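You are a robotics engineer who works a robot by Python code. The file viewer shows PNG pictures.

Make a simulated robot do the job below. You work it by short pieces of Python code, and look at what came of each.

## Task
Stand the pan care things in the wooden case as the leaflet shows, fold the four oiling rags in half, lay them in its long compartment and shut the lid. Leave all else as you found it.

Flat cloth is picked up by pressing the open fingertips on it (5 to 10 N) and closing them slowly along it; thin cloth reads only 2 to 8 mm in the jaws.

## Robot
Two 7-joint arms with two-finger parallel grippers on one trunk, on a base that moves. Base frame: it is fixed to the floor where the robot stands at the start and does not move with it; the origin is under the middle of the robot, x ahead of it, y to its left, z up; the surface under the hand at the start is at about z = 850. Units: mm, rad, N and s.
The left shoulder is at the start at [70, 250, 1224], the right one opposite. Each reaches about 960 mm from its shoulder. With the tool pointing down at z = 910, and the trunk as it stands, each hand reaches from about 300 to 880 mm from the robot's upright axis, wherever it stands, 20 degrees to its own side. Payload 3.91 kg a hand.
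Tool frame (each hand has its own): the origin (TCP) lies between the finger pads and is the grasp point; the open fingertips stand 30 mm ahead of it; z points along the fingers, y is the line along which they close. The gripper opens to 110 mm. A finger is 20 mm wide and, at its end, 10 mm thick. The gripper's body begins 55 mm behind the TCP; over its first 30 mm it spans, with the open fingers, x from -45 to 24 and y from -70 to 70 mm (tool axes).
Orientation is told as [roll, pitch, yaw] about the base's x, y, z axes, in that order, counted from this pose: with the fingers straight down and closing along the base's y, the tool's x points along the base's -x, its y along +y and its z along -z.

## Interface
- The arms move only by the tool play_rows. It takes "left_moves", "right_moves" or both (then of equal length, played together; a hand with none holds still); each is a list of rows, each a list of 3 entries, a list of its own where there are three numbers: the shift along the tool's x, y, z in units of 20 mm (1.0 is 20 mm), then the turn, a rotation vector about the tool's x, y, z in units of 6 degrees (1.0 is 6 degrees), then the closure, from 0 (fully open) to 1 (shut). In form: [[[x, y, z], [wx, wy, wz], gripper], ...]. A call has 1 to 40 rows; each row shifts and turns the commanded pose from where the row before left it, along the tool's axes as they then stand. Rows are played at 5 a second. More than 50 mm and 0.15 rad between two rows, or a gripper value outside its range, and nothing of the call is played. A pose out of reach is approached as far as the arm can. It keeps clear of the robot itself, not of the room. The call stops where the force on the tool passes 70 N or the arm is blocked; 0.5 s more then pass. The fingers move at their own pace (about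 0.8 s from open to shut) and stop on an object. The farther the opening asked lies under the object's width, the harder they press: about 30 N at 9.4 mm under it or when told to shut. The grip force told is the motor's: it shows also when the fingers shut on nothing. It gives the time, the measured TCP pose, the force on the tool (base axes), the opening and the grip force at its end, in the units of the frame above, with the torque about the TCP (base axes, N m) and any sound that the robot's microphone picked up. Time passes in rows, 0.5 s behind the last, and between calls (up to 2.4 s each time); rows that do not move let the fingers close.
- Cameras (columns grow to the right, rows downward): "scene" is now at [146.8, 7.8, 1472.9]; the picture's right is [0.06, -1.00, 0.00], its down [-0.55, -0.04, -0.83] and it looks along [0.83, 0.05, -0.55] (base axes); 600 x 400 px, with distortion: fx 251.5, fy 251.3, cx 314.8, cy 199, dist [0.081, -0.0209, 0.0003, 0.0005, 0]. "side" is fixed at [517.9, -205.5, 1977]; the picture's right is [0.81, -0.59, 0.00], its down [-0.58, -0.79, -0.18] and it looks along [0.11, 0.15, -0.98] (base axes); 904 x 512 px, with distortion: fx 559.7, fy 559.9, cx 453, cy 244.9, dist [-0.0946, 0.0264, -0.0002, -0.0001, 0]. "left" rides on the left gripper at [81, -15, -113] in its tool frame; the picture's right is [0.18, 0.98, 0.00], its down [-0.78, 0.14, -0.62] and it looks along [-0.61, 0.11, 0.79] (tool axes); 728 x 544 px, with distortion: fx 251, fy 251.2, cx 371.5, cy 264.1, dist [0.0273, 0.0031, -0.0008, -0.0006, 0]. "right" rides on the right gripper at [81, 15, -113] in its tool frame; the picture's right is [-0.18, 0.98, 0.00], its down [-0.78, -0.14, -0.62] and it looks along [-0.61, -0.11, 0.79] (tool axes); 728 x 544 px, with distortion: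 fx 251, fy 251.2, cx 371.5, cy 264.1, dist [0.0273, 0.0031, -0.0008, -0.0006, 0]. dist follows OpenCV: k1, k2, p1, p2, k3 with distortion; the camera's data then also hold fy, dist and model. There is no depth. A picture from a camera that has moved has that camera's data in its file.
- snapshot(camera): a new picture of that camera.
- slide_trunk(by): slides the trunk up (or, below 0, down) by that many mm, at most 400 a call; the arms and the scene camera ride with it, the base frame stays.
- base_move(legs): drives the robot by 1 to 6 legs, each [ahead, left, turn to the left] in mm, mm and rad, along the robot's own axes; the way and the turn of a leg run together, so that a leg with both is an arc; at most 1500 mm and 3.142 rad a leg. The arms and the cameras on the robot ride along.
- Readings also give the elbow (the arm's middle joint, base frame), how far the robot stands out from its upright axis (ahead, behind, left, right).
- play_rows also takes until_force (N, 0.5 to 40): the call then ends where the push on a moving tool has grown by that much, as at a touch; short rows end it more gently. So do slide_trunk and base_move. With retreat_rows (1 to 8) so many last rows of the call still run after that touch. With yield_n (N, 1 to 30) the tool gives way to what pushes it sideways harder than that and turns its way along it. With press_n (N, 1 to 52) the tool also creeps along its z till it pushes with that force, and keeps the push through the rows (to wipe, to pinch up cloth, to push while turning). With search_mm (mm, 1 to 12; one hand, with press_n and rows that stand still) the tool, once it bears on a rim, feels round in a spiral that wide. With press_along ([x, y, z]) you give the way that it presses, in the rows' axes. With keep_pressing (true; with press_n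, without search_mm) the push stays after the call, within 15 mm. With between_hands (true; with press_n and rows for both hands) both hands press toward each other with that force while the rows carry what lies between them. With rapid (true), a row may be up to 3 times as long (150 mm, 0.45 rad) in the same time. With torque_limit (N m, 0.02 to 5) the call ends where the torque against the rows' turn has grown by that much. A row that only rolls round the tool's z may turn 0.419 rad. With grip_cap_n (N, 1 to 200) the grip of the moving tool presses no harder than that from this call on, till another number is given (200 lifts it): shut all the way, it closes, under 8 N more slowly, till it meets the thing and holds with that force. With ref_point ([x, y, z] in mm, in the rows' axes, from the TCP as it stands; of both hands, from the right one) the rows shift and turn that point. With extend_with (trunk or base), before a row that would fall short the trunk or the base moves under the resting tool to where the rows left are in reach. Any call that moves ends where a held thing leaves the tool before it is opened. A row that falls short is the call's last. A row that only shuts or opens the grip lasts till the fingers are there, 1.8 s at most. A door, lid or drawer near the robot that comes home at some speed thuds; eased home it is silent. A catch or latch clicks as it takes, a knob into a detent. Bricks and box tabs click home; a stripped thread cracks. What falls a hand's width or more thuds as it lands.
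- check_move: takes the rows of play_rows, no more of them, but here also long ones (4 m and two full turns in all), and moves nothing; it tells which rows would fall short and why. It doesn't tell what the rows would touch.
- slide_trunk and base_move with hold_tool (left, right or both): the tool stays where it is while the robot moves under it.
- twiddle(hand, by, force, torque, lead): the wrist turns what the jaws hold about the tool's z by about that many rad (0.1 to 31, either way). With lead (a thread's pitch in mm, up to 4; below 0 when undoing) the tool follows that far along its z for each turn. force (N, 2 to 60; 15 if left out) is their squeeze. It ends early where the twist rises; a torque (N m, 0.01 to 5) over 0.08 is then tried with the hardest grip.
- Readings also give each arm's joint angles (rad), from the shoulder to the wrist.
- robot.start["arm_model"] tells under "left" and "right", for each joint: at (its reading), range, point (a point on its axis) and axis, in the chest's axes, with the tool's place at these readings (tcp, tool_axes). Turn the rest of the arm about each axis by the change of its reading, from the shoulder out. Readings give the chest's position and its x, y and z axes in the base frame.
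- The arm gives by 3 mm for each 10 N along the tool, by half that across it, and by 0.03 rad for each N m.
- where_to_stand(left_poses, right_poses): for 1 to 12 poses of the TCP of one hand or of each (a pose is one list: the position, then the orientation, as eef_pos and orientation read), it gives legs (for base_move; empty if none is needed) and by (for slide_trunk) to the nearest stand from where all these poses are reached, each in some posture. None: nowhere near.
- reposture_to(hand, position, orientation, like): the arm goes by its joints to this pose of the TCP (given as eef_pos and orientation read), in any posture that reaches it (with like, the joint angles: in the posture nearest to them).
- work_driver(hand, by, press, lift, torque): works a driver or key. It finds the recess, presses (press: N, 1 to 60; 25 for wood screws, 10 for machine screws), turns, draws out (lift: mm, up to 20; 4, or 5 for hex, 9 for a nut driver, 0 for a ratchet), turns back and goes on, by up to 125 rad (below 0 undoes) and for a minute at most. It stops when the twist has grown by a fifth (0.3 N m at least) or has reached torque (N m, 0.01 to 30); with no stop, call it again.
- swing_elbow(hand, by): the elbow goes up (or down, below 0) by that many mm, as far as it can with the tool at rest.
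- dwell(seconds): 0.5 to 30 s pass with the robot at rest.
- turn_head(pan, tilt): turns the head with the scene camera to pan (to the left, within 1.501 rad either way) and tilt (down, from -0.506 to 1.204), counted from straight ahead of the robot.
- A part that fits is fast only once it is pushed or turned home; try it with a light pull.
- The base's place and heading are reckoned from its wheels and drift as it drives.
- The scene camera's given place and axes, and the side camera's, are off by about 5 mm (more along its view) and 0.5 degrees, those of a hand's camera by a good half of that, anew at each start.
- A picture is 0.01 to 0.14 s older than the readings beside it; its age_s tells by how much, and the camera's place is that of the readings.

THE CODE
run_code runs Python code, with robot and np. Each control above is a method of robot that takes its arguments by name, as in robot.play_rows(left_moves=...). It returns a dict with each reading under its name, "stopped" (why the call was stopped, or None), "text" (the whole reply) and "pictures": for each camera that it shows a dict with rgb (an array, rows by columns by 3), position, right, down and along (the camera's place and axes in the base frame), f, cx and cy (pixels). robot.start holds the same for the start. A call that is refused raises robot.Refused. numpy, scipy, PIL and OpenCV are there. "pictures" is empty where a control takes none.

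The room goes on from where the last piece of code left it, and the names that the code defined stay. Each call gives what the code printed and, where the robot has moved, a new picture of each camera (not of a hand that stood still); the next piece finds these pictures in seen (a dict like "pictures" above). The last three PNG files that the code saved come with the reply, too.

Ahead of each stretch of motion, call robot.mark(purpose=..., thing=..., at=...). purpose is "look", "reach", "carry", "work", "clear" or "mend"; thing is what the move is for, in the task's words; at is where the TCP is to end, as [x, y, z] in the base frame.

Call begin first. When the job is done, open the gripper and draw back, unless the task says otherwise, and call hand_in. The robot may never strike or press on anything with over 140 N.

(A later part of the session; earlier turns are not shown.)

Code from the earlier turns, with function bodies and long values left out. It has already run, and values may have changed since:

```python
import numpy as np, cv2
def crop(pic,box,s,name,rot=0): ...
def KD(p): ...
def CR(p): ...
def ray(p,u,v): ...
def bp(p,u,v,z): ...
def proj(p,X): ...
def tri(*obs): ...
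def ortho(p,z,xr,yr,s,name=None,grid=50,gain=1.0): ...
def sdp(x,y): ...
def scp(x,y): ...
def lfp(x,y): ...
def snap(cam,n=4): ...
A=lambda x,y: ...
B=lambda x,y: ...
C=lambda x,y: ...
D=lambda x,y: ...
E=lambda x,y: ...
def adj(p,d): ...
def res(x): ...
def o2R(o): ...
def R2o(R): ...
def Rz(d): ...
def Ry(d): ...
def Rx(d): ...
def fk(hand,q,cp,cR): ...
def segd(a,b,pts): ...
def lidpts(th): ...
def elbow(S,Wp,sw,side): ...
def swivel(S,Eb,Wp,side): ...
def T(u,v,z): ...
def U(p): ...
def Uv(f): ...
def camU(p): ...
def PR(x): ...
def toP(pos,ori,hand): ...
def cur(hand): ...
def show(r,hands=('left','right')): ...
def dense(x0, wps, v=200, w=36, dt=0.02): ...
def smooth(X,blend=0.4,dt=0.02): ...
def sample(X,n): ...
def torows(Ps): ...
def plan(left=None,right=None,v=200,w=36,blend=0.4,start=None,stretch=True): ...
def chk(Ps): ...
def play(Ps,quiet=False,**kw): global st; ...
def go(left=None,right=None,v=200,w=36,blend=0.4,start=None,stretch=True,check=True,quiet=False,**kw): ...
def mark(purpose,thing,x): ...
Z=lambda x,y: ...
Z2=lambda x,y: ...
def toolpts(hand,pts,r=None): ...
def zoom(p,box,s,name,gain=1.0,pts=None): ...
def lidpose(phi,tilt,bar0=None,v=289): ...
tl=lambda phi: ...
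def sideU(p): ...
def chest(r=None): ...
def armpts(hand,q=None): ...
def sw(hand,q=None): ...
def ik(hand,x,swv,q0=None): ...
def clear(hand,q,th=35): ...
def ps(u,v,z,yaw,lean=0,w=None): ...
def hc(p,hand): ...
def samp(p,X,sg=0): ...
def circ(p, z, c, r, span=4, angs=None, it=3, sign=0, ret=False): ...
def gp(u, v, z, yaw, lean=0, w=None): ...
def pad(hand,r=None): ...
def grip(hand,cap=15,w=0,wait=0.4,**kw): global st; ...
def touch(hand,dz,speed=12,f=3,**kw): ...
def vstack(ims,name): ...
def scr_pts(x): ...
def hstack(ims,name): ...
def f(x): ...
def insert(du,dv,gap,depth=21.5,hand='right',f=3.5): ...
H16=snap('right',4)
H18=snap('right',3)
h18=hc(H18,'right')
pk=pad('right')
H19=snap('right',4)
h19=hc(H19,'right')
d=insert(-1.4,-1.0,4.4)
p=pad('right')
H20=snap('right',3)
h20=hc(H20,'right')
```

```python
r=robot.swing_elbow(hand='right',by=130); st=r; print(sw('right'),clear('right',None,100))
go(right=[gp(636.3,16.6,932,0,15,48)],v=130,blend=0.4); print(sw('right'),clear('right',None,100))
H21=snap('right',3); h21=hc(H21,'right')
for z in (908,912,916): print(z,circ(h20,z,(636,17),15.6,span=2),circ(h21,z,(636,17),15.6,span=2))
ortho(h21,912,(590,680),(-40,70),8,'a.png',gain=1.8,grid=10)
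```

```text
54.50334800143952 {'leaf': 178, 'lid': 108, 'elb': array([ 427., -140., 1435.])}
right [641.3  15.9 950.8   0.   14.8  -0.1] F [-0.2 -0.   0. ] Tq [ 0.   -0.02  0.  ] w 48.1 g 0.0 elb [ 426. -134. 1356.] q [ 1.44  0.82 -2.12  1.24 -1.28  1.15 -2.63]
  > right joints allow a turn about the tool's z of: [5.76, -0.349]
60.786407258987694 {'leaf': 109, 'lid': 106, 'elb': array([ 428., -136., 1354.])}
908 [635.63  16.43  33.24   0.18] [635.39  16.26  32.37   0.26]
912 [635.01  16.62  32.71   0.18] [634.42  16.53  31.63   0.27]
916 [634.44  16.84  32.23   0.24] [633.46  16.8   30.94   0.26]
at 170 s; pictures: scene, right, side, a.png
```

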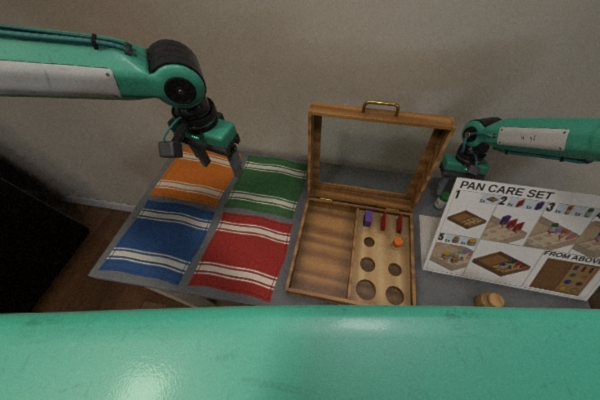

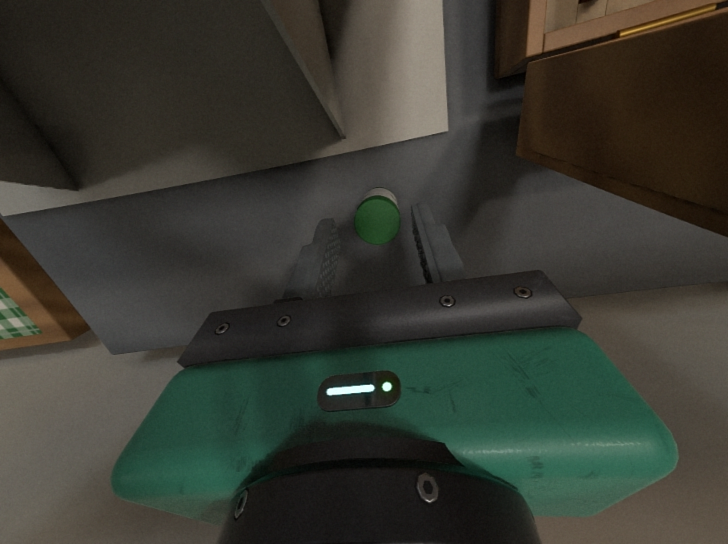

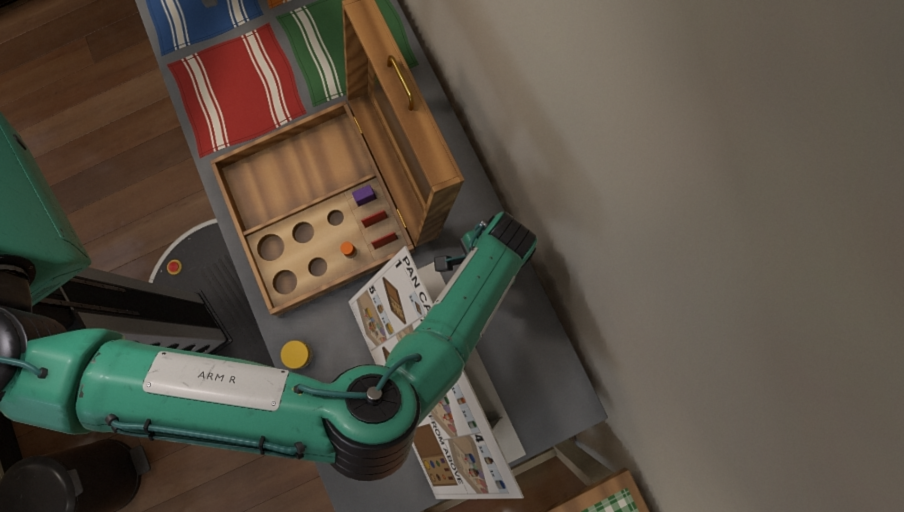

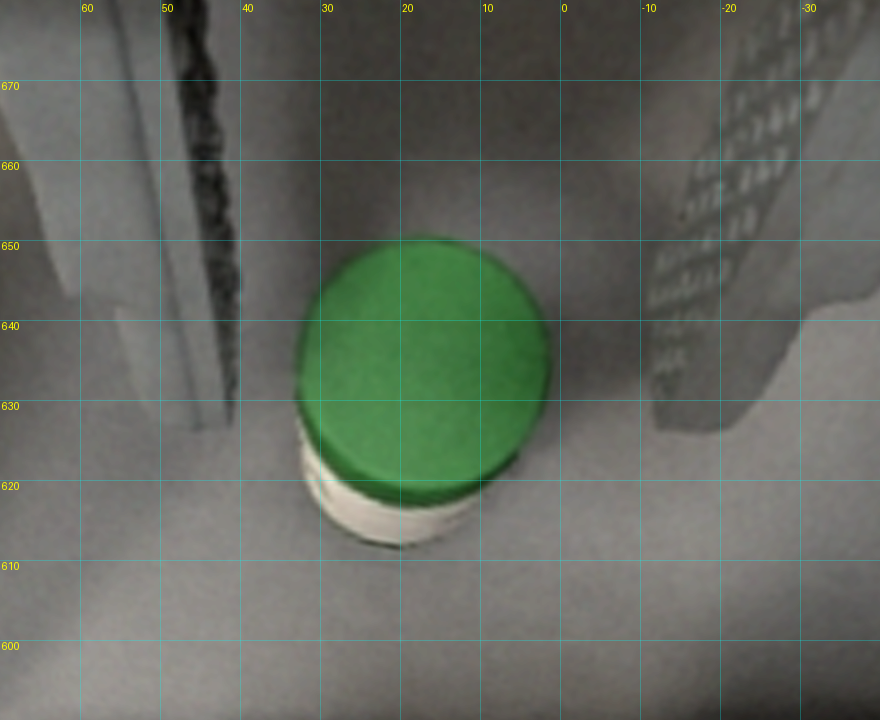

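```python
go(right=[gp(634.7,16.5,898,0,15,44)],v=80,blend=0.3,quiet=True); print(sw('right'),clear('right',None,100))
grip('right',14); pk=pad('right'); print(pk)
mark("carry","green bottle",gp(441.2,244.8,910,0,15))
go(right=[(gp(636,16.5,940,0,15),110),gp(636,17,1150,0,15),gp(590,18,1198,0,15),gp(480,30,1190,0,15),gp(430,150,1110,0,15),gp(438,240,1010,0,15),(gp(441.5,244.8,938,0,15),110)],v=210,blend=0.5)
print(pad('right'))
H22=snap('right',4); h22=hc(H22,'right'); print(h22['position'])
ortho(h22,881,(405,485),(195,295),9,'a.png',gain=1.6,grid=10)
```

```text
59.682563067009895 {'leaf': 86, 'lid': 107, 'elb': array([ 431., -125., 1334.])}
right [640.2  17.1 917.5  -0.1  15.1  -0.3] F [-0.1 -0.1  0.4] Tq [-0.06 -0.01  0.  ] w 31.2 g 11.3 elb [ 430. -122. 1334.] q [ 1.37  0.78 -2.11  1.17 -1.27  1.12 -2.65]
  > left_mean force: [0.19, -0.4, 0.17]
  > right_mean force: [0.01, 0.31, 0.23]
  > right joints allow a turn about the tool's z of: [5.76, -0.349]
[634.994  17.092 898.188]
right [445.1 244.7 957.    0.   15.1   0.4] F [-0.2  0.3 -0.6] Tq [-0.04 -0.03  0.  ] w 31.2 g 11.7 elb [ 465.  -60. 1354.] q [ 1.45  0.61 -2.15  1.85 -1.58  1.01 -1.76]
  > right joints allow a turn about the tool's z of: [4.712, -1.222]
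[439.88  244.71  937.688]
[ 397.996  256.613 1087.528]
at 178 s; pictures: scene, right, side, a.png
```

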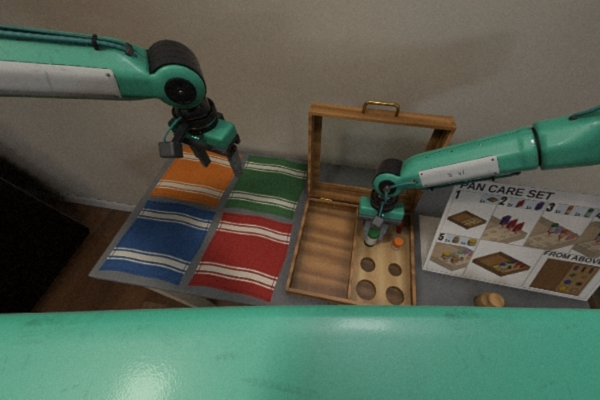

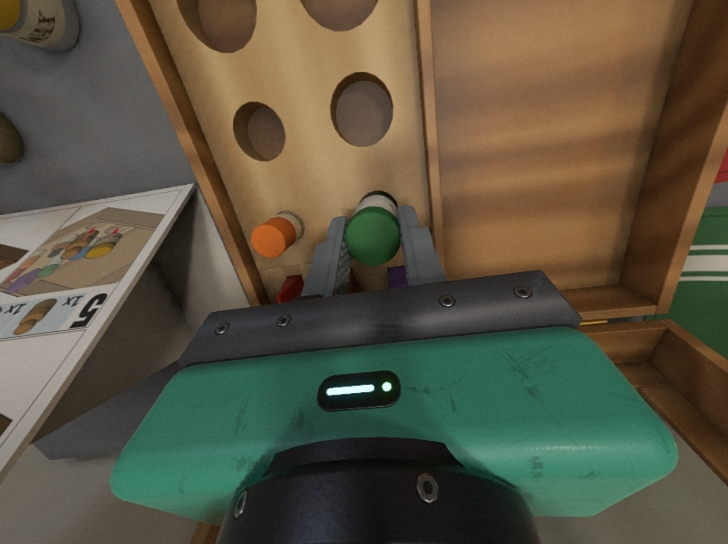

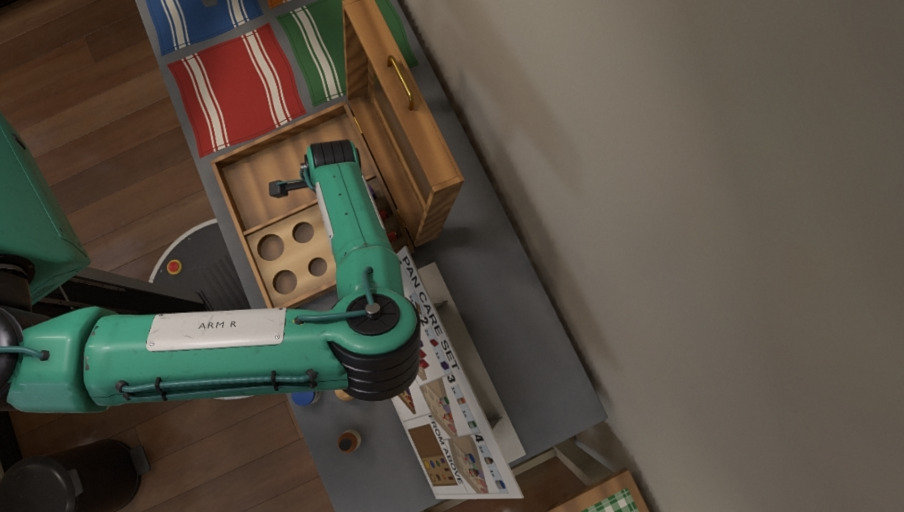

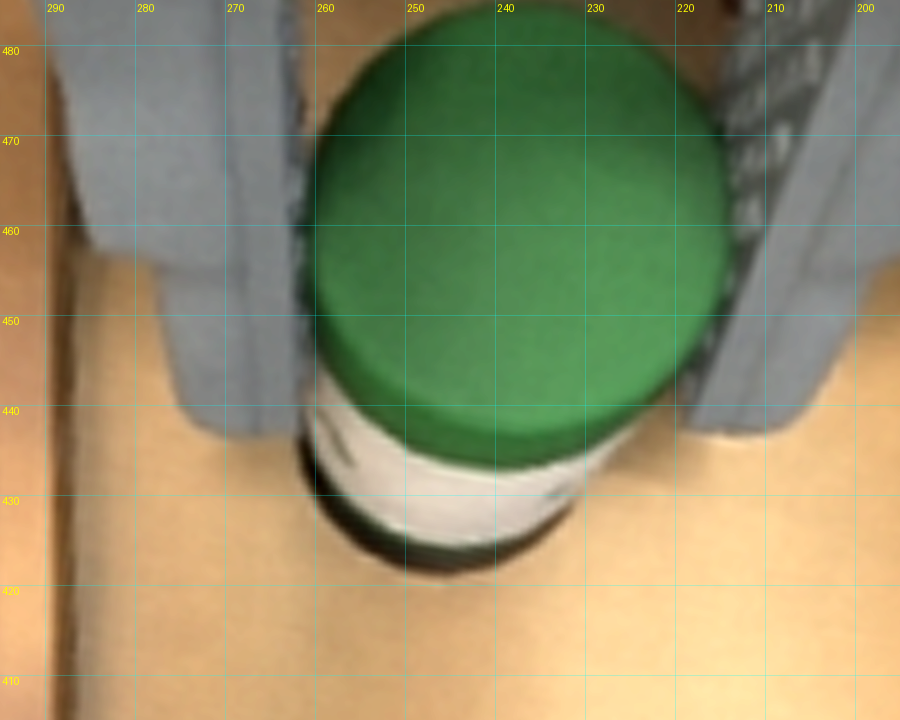

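```python
print('blue hole',circ(h22,881,(367,245),23),'brown hole',circ(h22,881,(367,168),19.5))
print('from h19: green',circ(h19,881,(441,245),17),'blue',circ(h19,881,(369,245),23),'brown',circ(h19,881,(369,167),19.5))
d=insert(-1.0,1.2,5.5)
assert d>23
p=pad('right')
mark("clear","green bottle",gp(p[0],p[1],965,0,15))
go(right=[[None]*6+[44]],blend=0.1,check=False,quiet=True)
mark("reach","brown oil bottle",gp(296,-168,905,-30,0))
go(right=[(gp(p[0],p[1],960,0,15),120),gp(390,170,975,-8,8,44),gp(330,10,975,-20,2,44),gp(297,-160,975,-30,0),(gp(296,-168,945,-30,0,44),100)],v=210,blend=0.5)
H23=snap('right',4); h23=hc(H23,'right'); print(h23['position'])
ortho(h23,921,(225,345),(-230,-100),7,'a.png',gain=1.6,grid=10)
zoom(H16,(130,200,340,330),5,'b.png',1.5)
```

```text
blue hole [366.84 245.16  44.46   0.1 ] brown hole [367.49 168.32  38.21   0.09]
from h19: green [440.91 245.1   33.84   0.1 ] blue [369.05 244.77  45.05   0.09] brown [369.54 166.9   38.65   0.1 ]
STOPPED: stopped in row 11 (right hand): the force on the tool changed by as much as was asked; the commanded pose now lies on the row's line, as far along as the tool got
right [444.5 245.5 929.9   0.   15.1   0.3] F [-0.1  0.2 -0.4] Tq [-0.03 -0.03  0.  ] w 31.2 g 12.5 elb [ 465.  -52. 1336.] q [ 1.4   0.59 -2.16  1.79 -1.6   0.98 -1.78]
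  > right joints allow a turn about the tool's z of: [4.712, -1.222]
  > stopped in row 11 (right hand): the force on the tool changed by as much as was asked; the commanded pose now lies on the row's line, as far along as the tool got
sank 27.1 expected 27.0
right [ 295.5 -168.3  964.5   -0.1    0.1  -30.1] F [-0.2  0.3  0.3] Tq [-0.03 -0.01  0.  ] w 44.1 g 0.0 elb [  83. -311. 1425.] q [ 1.22  1.84 -2.14  2.14 -2.08  0.78 -1.94]
  > right joints allow a turn about the tool's z of: [5.411, -1.047]
[ 233.652 -117.846 1078.458]
at 185 s; pictures: scene, right, side, a.png, b.png
```

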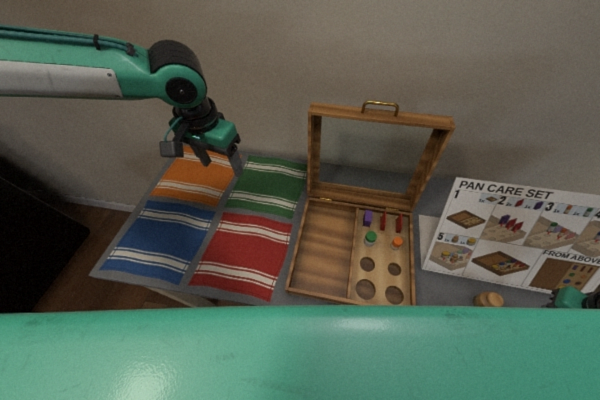

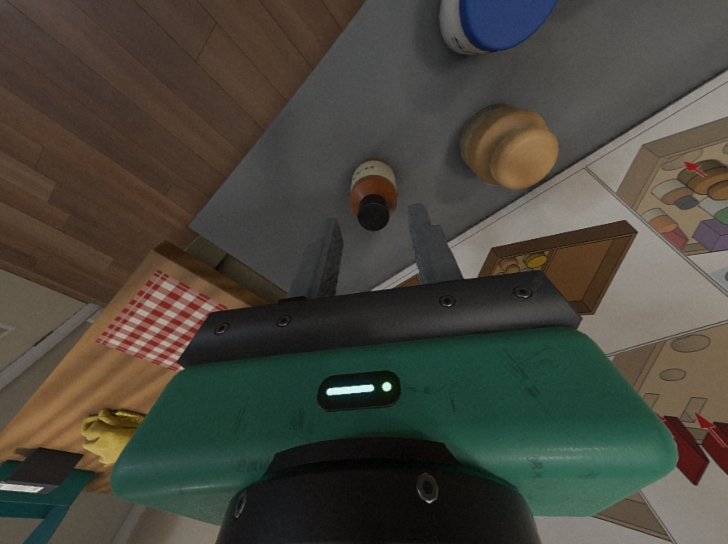

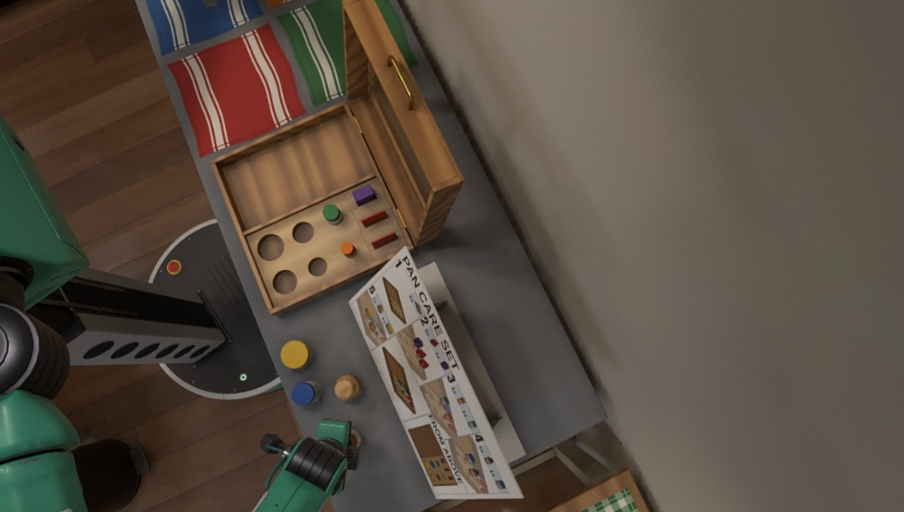

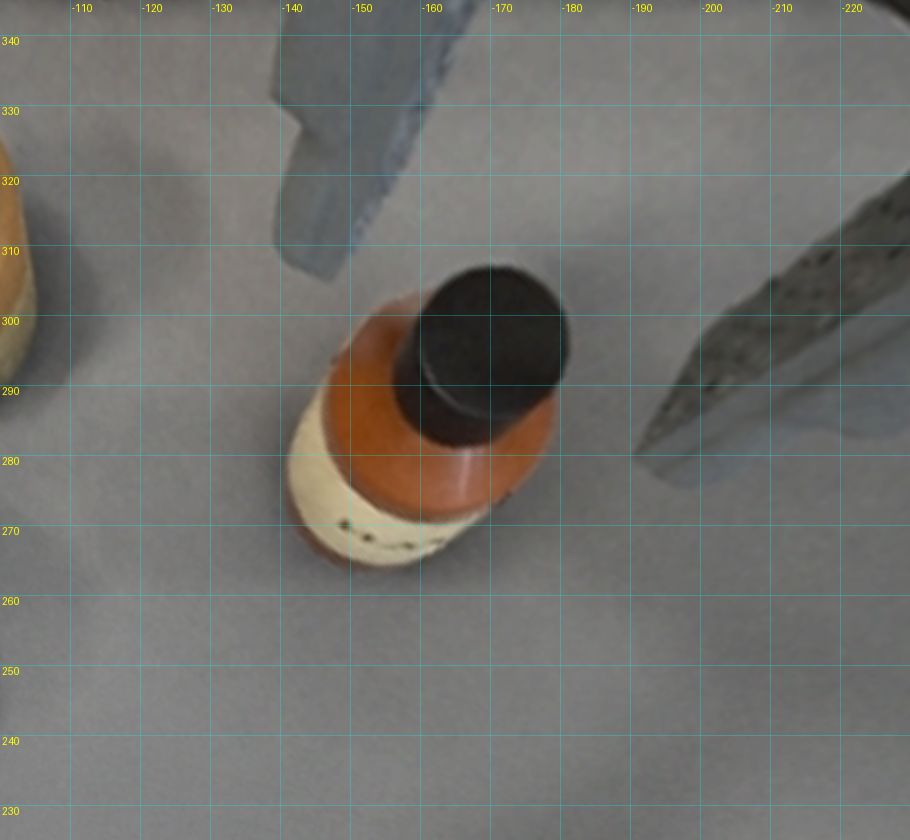

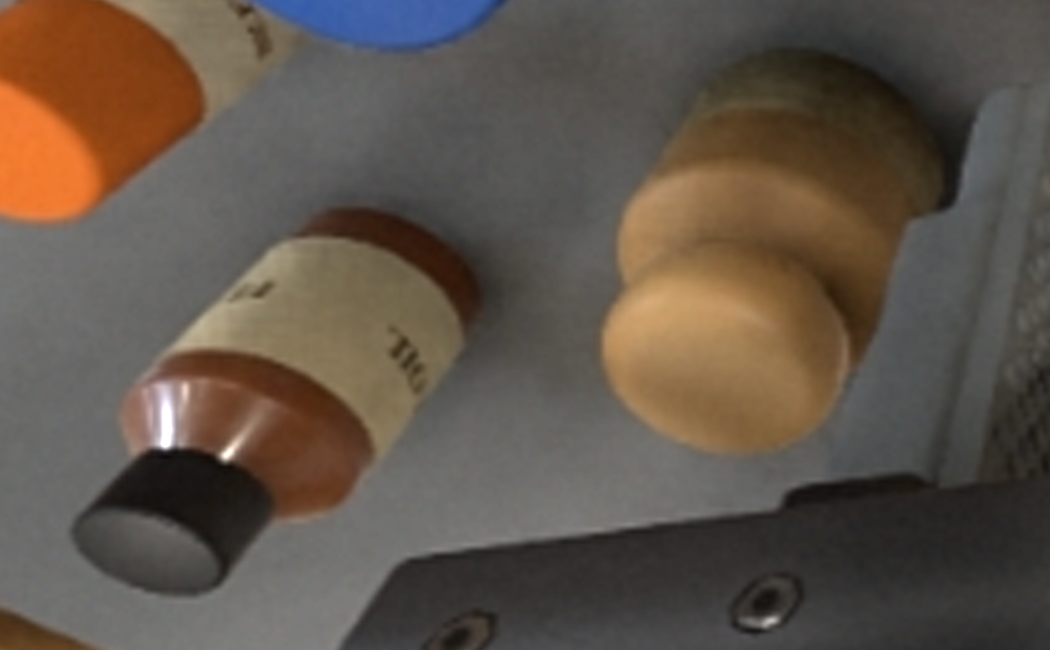

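```python
h16=hc(H16,'right')
px=proj(h23,[296.3,-170.5,921])[0]
X,e=tri((h23,*px),(h16,130+148/5,200+551/5)); print(X,e)
u,v=X[:2] if abs(X[2]-921)<5 else (296,-170.3)
u,v=bp(h23,*px,np.clip(X[2],917,923))[:2]; print(u,v)
go(right=[gp(u,v,890,-30,0,50)],v=80,blend=0.3,quiet=True)
grip('right',15); pk=pad('right'); print(pk)
mark("carry","brown oil bottle",gp(369.5,167,899,0,0))
go(right=[(gp(u,v,930,-30,0),110),gp(300,-160,982,-28,0),gp(335,10,982,-18,0),gp(362,155,962,-3,0),(gp(370,167,928,0,0),90)],v=190,blend=0.5)
print(pad('right'))
H24=snap('right',4); h24=hc(H24,'right'); print(h24['position'])
print('blue hole',circ(h24,881,(369,245),22.5),'yellow hole',circ(h24,881,(297,245),28),'brush hole',circ(h24,881,(298,167),24.5))
ortho(h24,881,(330,410),(120,220),9,'a.png',gain=1.6,grid=10)
```

```text
[ 295.129 -170.055  921.397] [0.9, 0.9]
296.1210386199797 -170.37313656795482
right [ 295.6 -169.9  910.8   -0.1   -0.2  -30.2] F [0.4 0.1 0. ] Tq [-0.02  0.01  0.  ] w 35.9 g 13.9 elb [ 139. -310. 1408.] q [ 1.12  1.69 -2.2   2.02 -2.19  0.62 -1.78]
  > left_mean force: [-0.08, -0.47, 0.37]
  > right_mean force: [0.23, 0.15, 0.18]
  > right joints allow a turn about the tool's z of: [4.887, -1.222]
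[ 295.71  -169.929  890.8  ]
right [369.7 167.6 949.2   0.2   0.2   0.3] F [-0.1  0.4 -0.6] Tq [-0.06 -0.01  0.  ] w 35.9 g 14.1 elb [ 381. -171. 1293.] q [ 1.15  0.93 -1.96  2.2  -2.25  1.18 -1.49]
  > right joints allow a turn about the tool's z of: [5.411, -1.745]
[369.599 167.674 929.2  ]
[ 291.211  179.153 1063.232]
blue hole [368.18 245.56  44.85   0.1 ] yellow hole [296.13 245.21  56.27   0.11] brush hole [296.71 167.24  49.58   0.1 ]
at 192 s; pictures: scene, right, side, a.png
```

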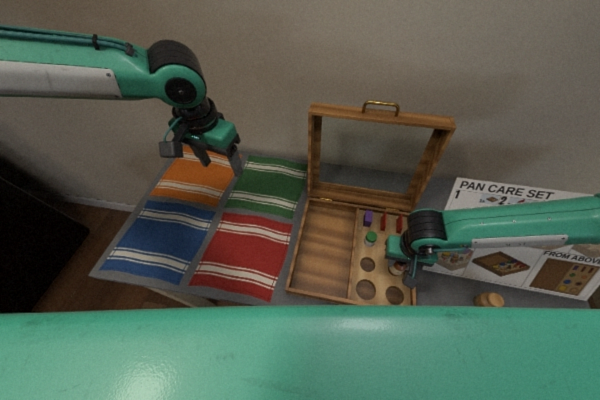

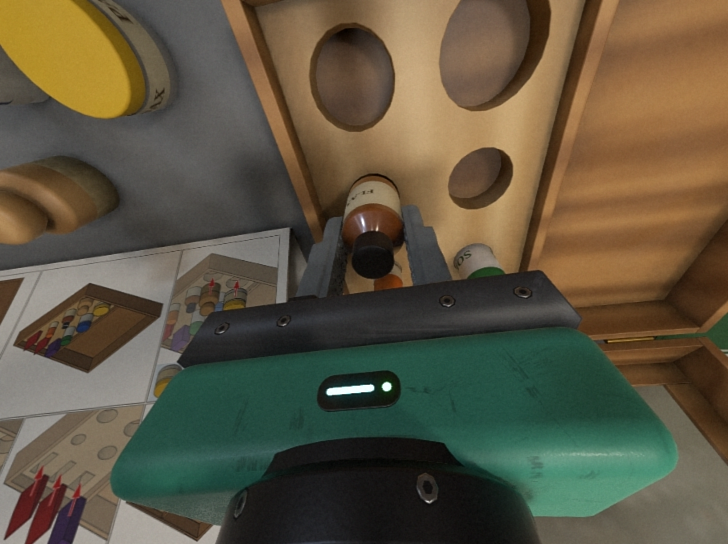

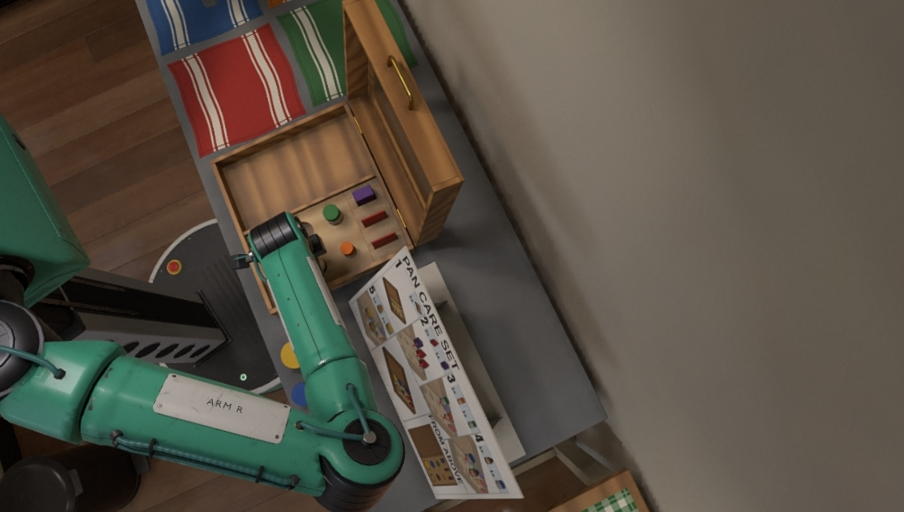

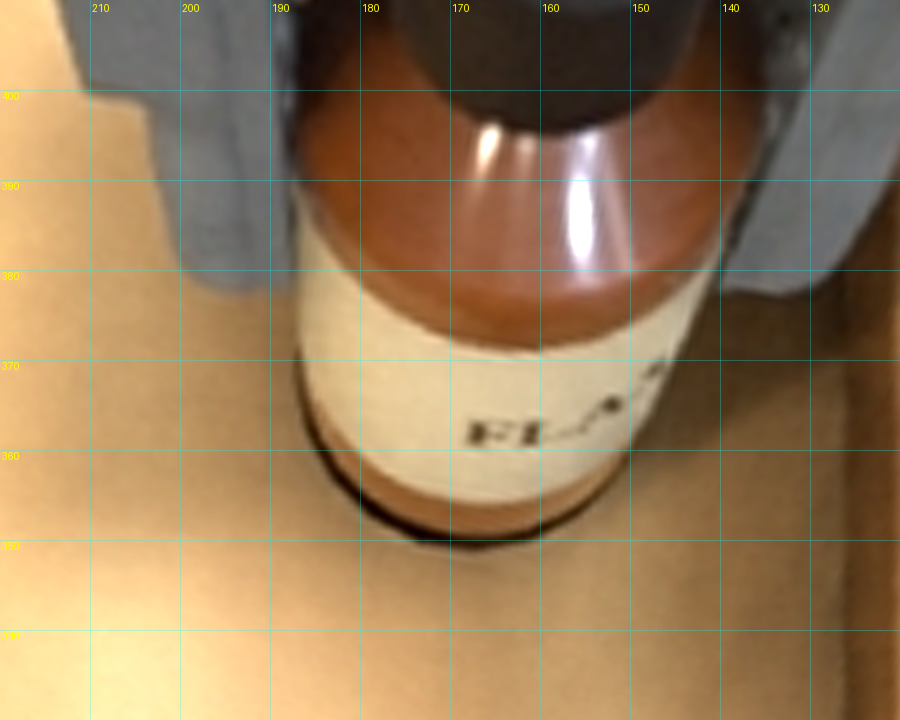

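```python
def ring(c,r,z,n=72,ax=(0,0),z0=0):
    a=np.linspace(0,2*np.pi,n,endpoint=False); return np.c_[c[0]+r*np.cos(a)+ax[0]*(z-z0),c[1]+r*np.sin(a)+ax[1]*(z-z0),np.full(n,z)]
prof=[(18,0),(18,7),(18,39),(18,46),(10.7,57),(10.7,71.4)]
i1=zoom(H23,(335,150,415,240),7,None,1.6,pts=np.vstack([proj(h23,ring((296.1,-170.4),r_,850+z,36)) for r_,z in prof]))
i2=zoom(H24,(330,165,420,285),7,None,1.6,pts=np.vstack([proj(h24,ring((370.2,167.5),r_,888.4+z,36)) for r_,z in prof]))
hstack([i1,i2],'a.png')
zoom(H16,(135,230,240,330),7,'b.png',1.6,pts=np.vstack([proj(h16,ring((295.1,-170.0),r_,850+z,36)) for r_,z in prof]))
```

```text
at 192 s; pictures: a.png, b.png
```

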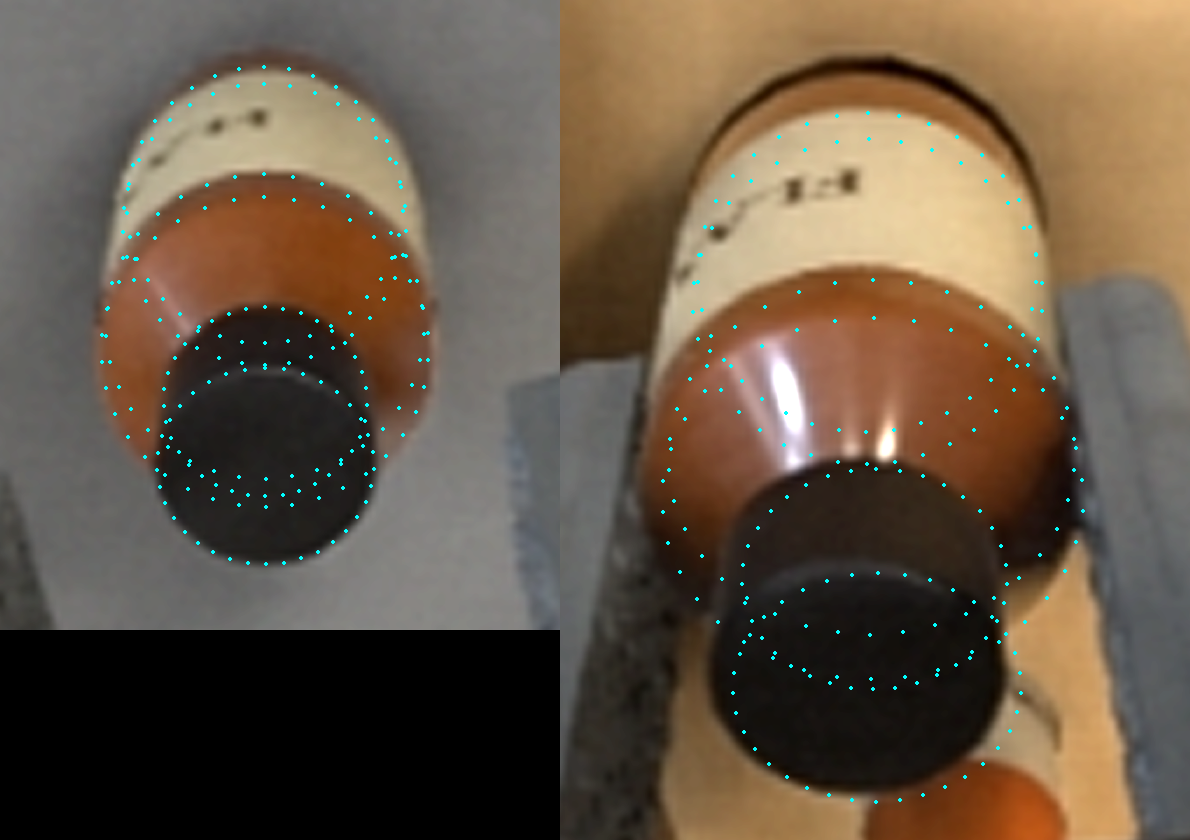

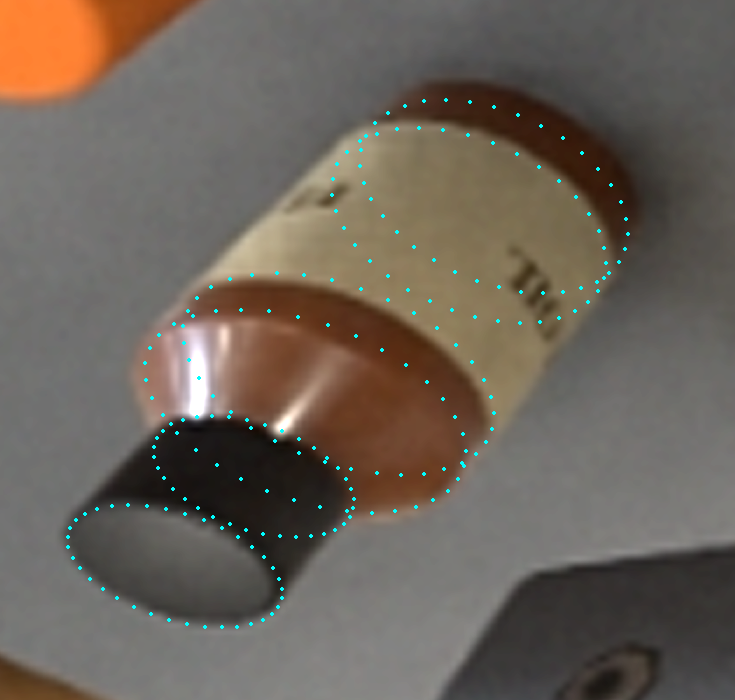

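```python
d=insert(1.2,0.7,6.5,depth=22)
assert d>25
p=pad('right')
mark("clear","brown oil bottle",gp(p[0],p[1],965,0,0))
go(right=[[None]*6+[46]],blend=0.1,check=False,quiet=True)
mark("reach","blue-lidded jar",gp(255,-51,892,-30,0))
go(right=[(gp(p[0],p[1],962,0,0),120),gp(335,60,965,-12,0,56),gp(262,-45,952,-28,0,60),(gp(255,-51,930,-30,0,60),100)],v=190,blend=0.5)
H25=snap('right',3); h25=hc(H25,'right'); print(h25['position'])
print(circ(h25,905,(255,-51),21.5,span=2.5))
ortho(h25,905,(205,305),(-110,10),7,'a.png',gain=1.4,grid=10)
```

```text
STOPPED: stopped in row 11 (right hand): the force on the tool changed by as much as was asked; the commanded pose now lies on the row's line, as far along as the tool got
right [370.7 167.2 920.8   0.2   0.3   0.2] F [-0.1  0.4 -0.5] Tq [-0.06 -0.01  0.  ] w 35.9 g 13.6 elb [ 380. -165. 1279.] q [ 1.1   0.9  -1.97  2.14 -2.29  1.14 -1.49]
  > right joints allow a turn about the tool's z of: [5.411, -1.745]
  > stopped in row 11 (right hand): the force on the tool changed by as much as was asked; the commanded pose now lies on the row's line, as far along as the tool got
sank 28.4 expected 28.5
right [254.6 -50.7 949.8   0.2   0.  -30. ] F [-0.1  0.3  0. ] Tq [-0.04  0.    0.01] w 61.0 g 0.0 elb [ 167. -305. 1396.] q [ 0.95  1.61 -2.06  2.35 -2.52  0.85 -1.32]
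  > right joints allow a turn about the tool's z of: [4.363, -1.571]
[ 192.689   -1.196 1063.941]
[256.   -52.33  45.5    0.51]
at 199 s; pictures: scene, right, side, a.png
```

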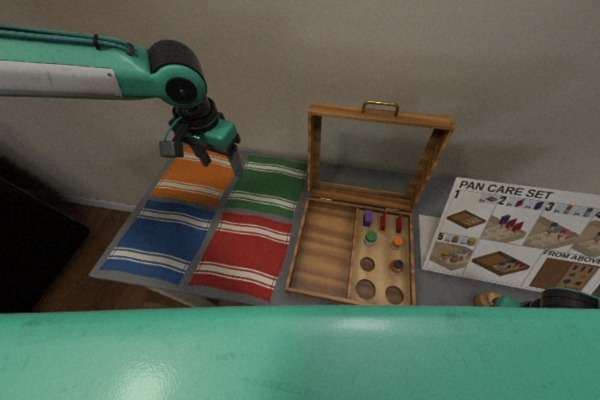

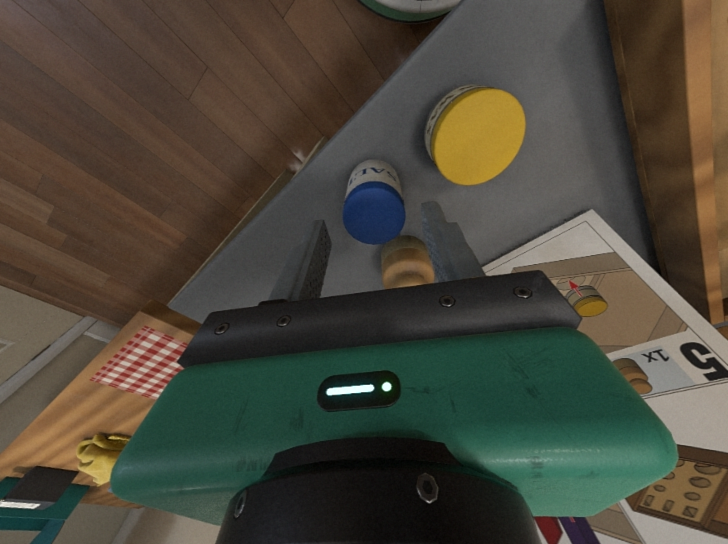

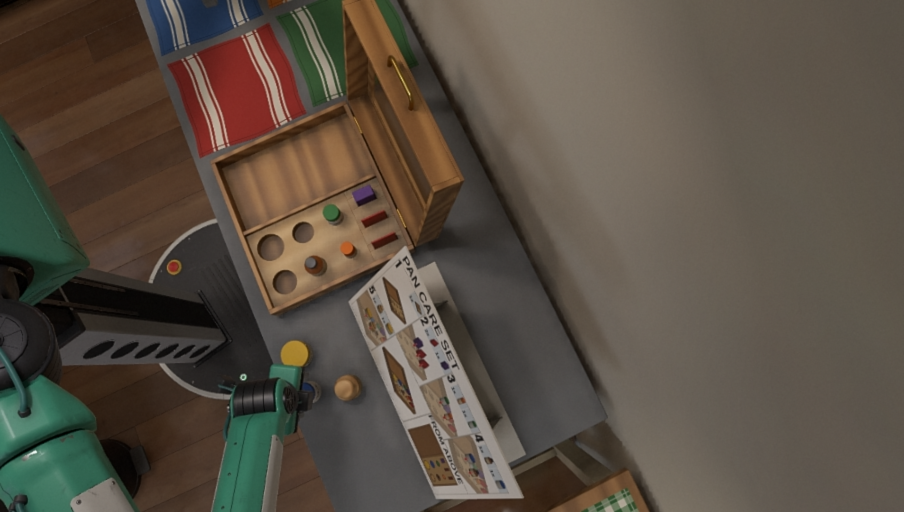

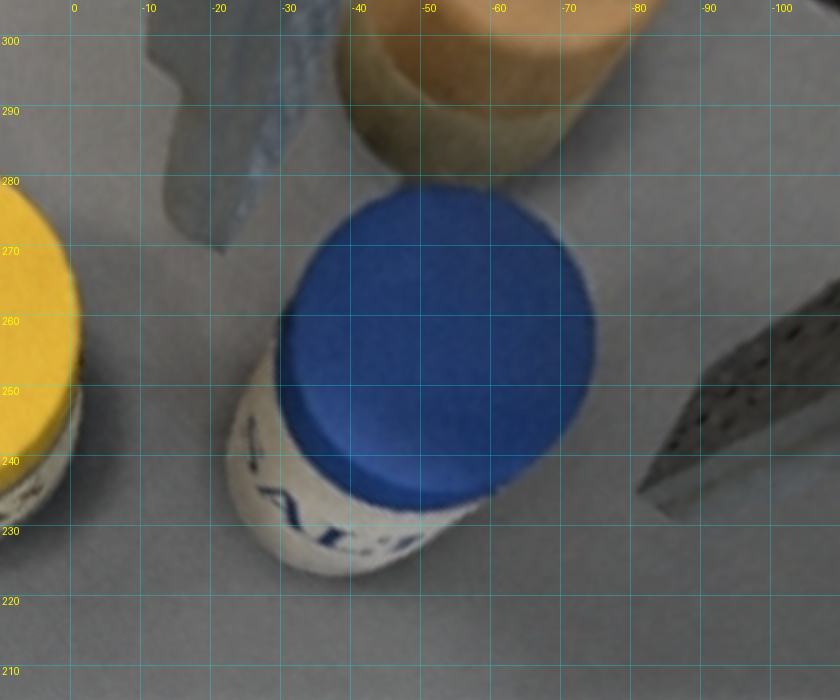

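```python
go(right=[gp(255.2,-51.8,895,-30,0,56)],v=80,blend=0.3,quiet=True)
grip('right',15); pk=pad('right'); print(pk)
mark("carry","blue-lidded jar",gp(368.3,245.5,904,0,0))
go(right=[(gp(256,-52,935,-30,0),110),gp(268,-45,972,-28,0),gp(310,90,972,-15,0),gp(325,225,966,-3,0),gp(364,245,950,0,0),(gp(369,245.5,931,0,0),80)],v=190,blend=0.5)
print(pad('right'))
H26=snap('right',4); h26=hc(H26,'right'); print(h26['position'])
print('yellow hole',circ(h26,881,(297,245),28),'brush hole',circ(h26,881,(298,167),24.5))
ortho(h26,881,(330,410),(195,295),9,'a.png',gain=1.5,grid=10)
```

```text
right [255.3 -52.1 915.8   0.1  -0.2 -30.1] F [1.6 1.5 1.8] Tq [-0.01 -0.06 -0.01] w 42.6 g 14.6 elb [ 192. -300. 1376.] q [ 0.9   1.53 -2.09  2.26 -2.6   0.8  -1.23]
  > left_mean force: [-0.05, -0.46, 0.34]
  > right_mean force: [0.6, 0.43, 0.77]
  > right joints allow a turn about the tool's z of: [4.189, -1.745]
[255.34  -52.073 895.8  ]
right [369.6 246.1 948.7  -0.    0.5   0. ] F [-0.1  0.2 -1. ] Tq [-0.03 -0.01  0.  ] w 42.6 g 14.5 elb [ 422.  -99. 1265.] q [ 1.14  0.71 -1.91  2.13 -2.21  1.26 -1.37]
  > right joints allow a turn about the tool's z of: [5.236, -1.92]
[369.447 246.146 928.701]
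[ 291.398  258.537 1063.032]
yellow hole [296.09 245.13  55.55   0.11] brush hole [296.53 167.98  49.1    0.1 ]
at 205 s; pictures: scene, right, side, a.png
```

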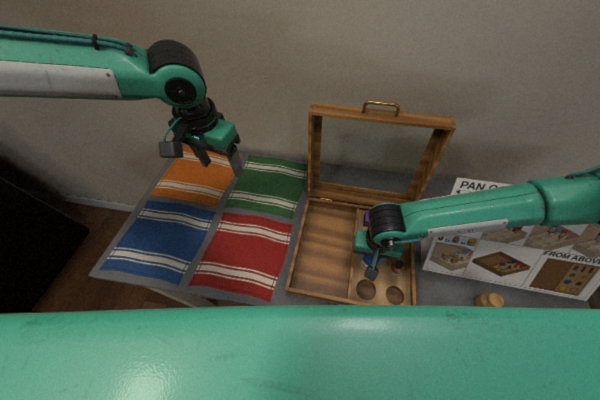

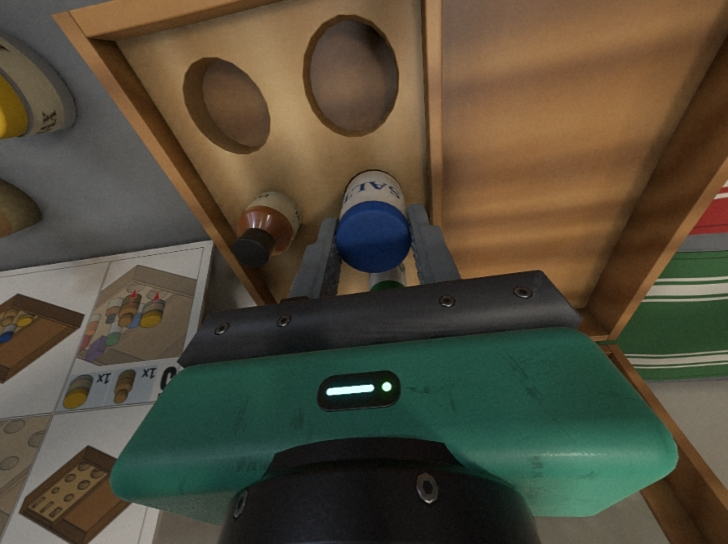

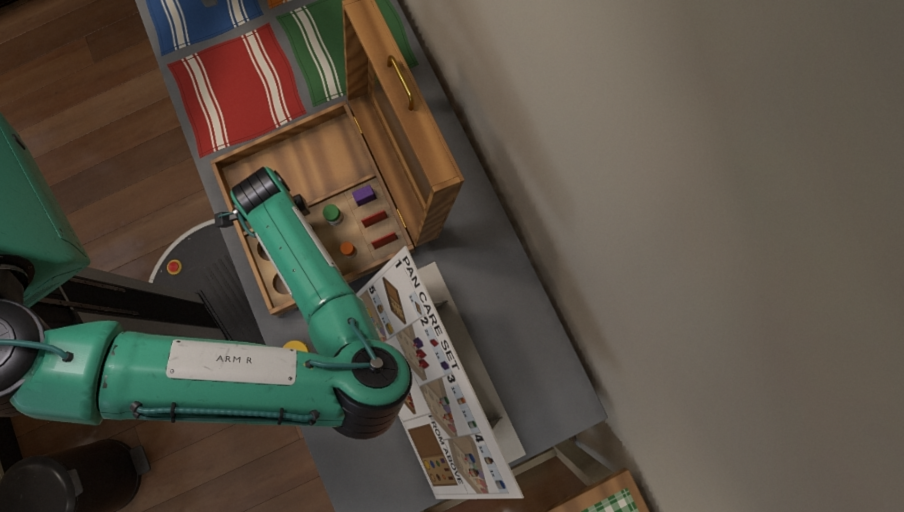

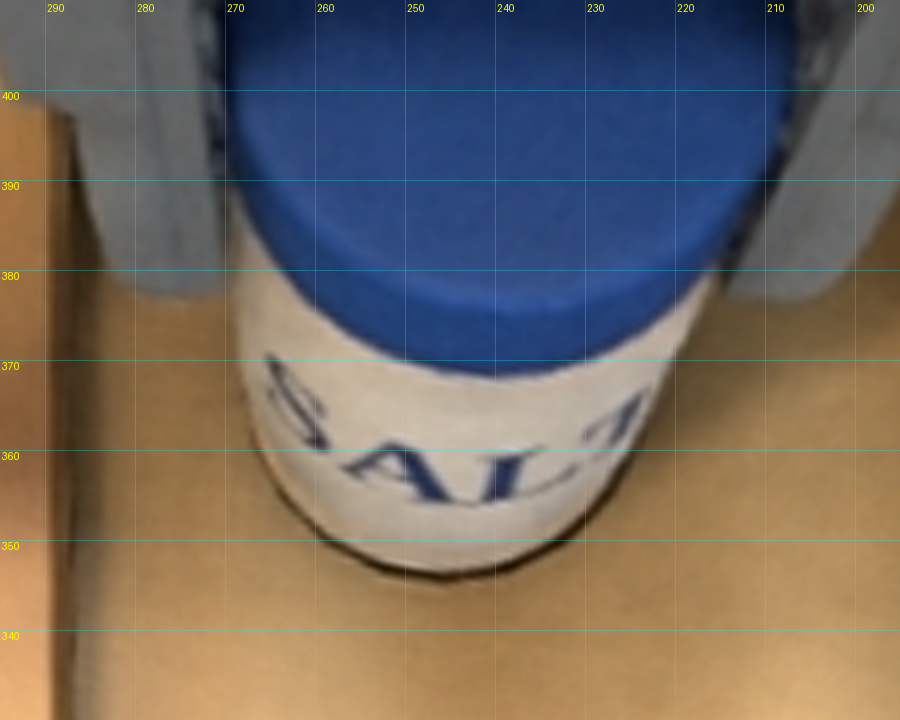

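```python
d=insert(0.4,0.0,2.0,depth=22)
assert d>20
p=pad('right')
mark("clear","blue-lidded jar",gp(p[0],p[1],965,0,0))
go(right=[[None]*6+[52]],blend=0.1,check=False,quiet=True)
mark("reach","wooden brush",gp(330,-75,886,-20,0))
go(right=[(gp(p[0],p[1],962,0,0),120),gp(345,170,968,-5,0,56),gp(330,-65,965,-20,0,62),(gp(330,-75,940,-20,0,62),100)],v=190,blend=0.5)
H27=snap('right',4); h27=hc(H27,'right'); print(h27['position']); h18=hc(H18,'right')
prof=[(23.5,0),(23.5,20),(23,36),(17.5,58),(14,66)]
def pr(h,c,z0=847.5): return np.vstack([proj(h,ring(c,r_,z0+z,36)) for r_,z in prof])
i1=zoom(H27,(330,150,420,260),6,None,1.6,pts=pr(h27,(330,-75)))
i2=zoom(H18,(430,185,525,285),6,None,1.6,pts=pr(h18,(330,-75)))
hstack([i1,i2],'a.png')
zoom(H24,(0,145,130,255),6,'b.png',1.6,pts=pr(h24,(330,-75)))
```

```text
STOPPED: stopped in row 10 (right hand): the force on the tool changed by as much as was asked; the commanded pose now lies on the row's line, as far along as the tool got
right [370.  246.2 925.2  -0.1   0.5  -0.1] F [-0.   0.1 -0.8] Tq [-0.02 -0.01  0.  ] w 42.6 g 14.5 elb [ 420.  -95. 1253.] q [ 1.1   0.7  -1.92  2.08 -2.24  1.23 -1.38]
  > right joints allow a turn about the tool's z of: [5.236, -1.92]
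  > stopped in row 10 (right hand): the force on the tool changed by as much as was asked; the commanded pose now lies on the row's line, as far along as the tool got
sank 23.5 expected 24.0
right [330.7 -76.  957.2   0.5  -0.2 -20. ] F [-0.1  0.4  0. ] Tq [-0.06 -0.01  0.  ] w 61.6 g 0.0 elb [ 172. -304. 1396.] q [ 1.04  1.61 -1.96  2.21 -2.21  0.86 -1.76]
  > right joints allow a turn about the tool's z of: [4.712, -1.222]
[ 260.384  -38.351 1071.231]
at 212 s; pictures: scene, right, side, a.png, b.png
```

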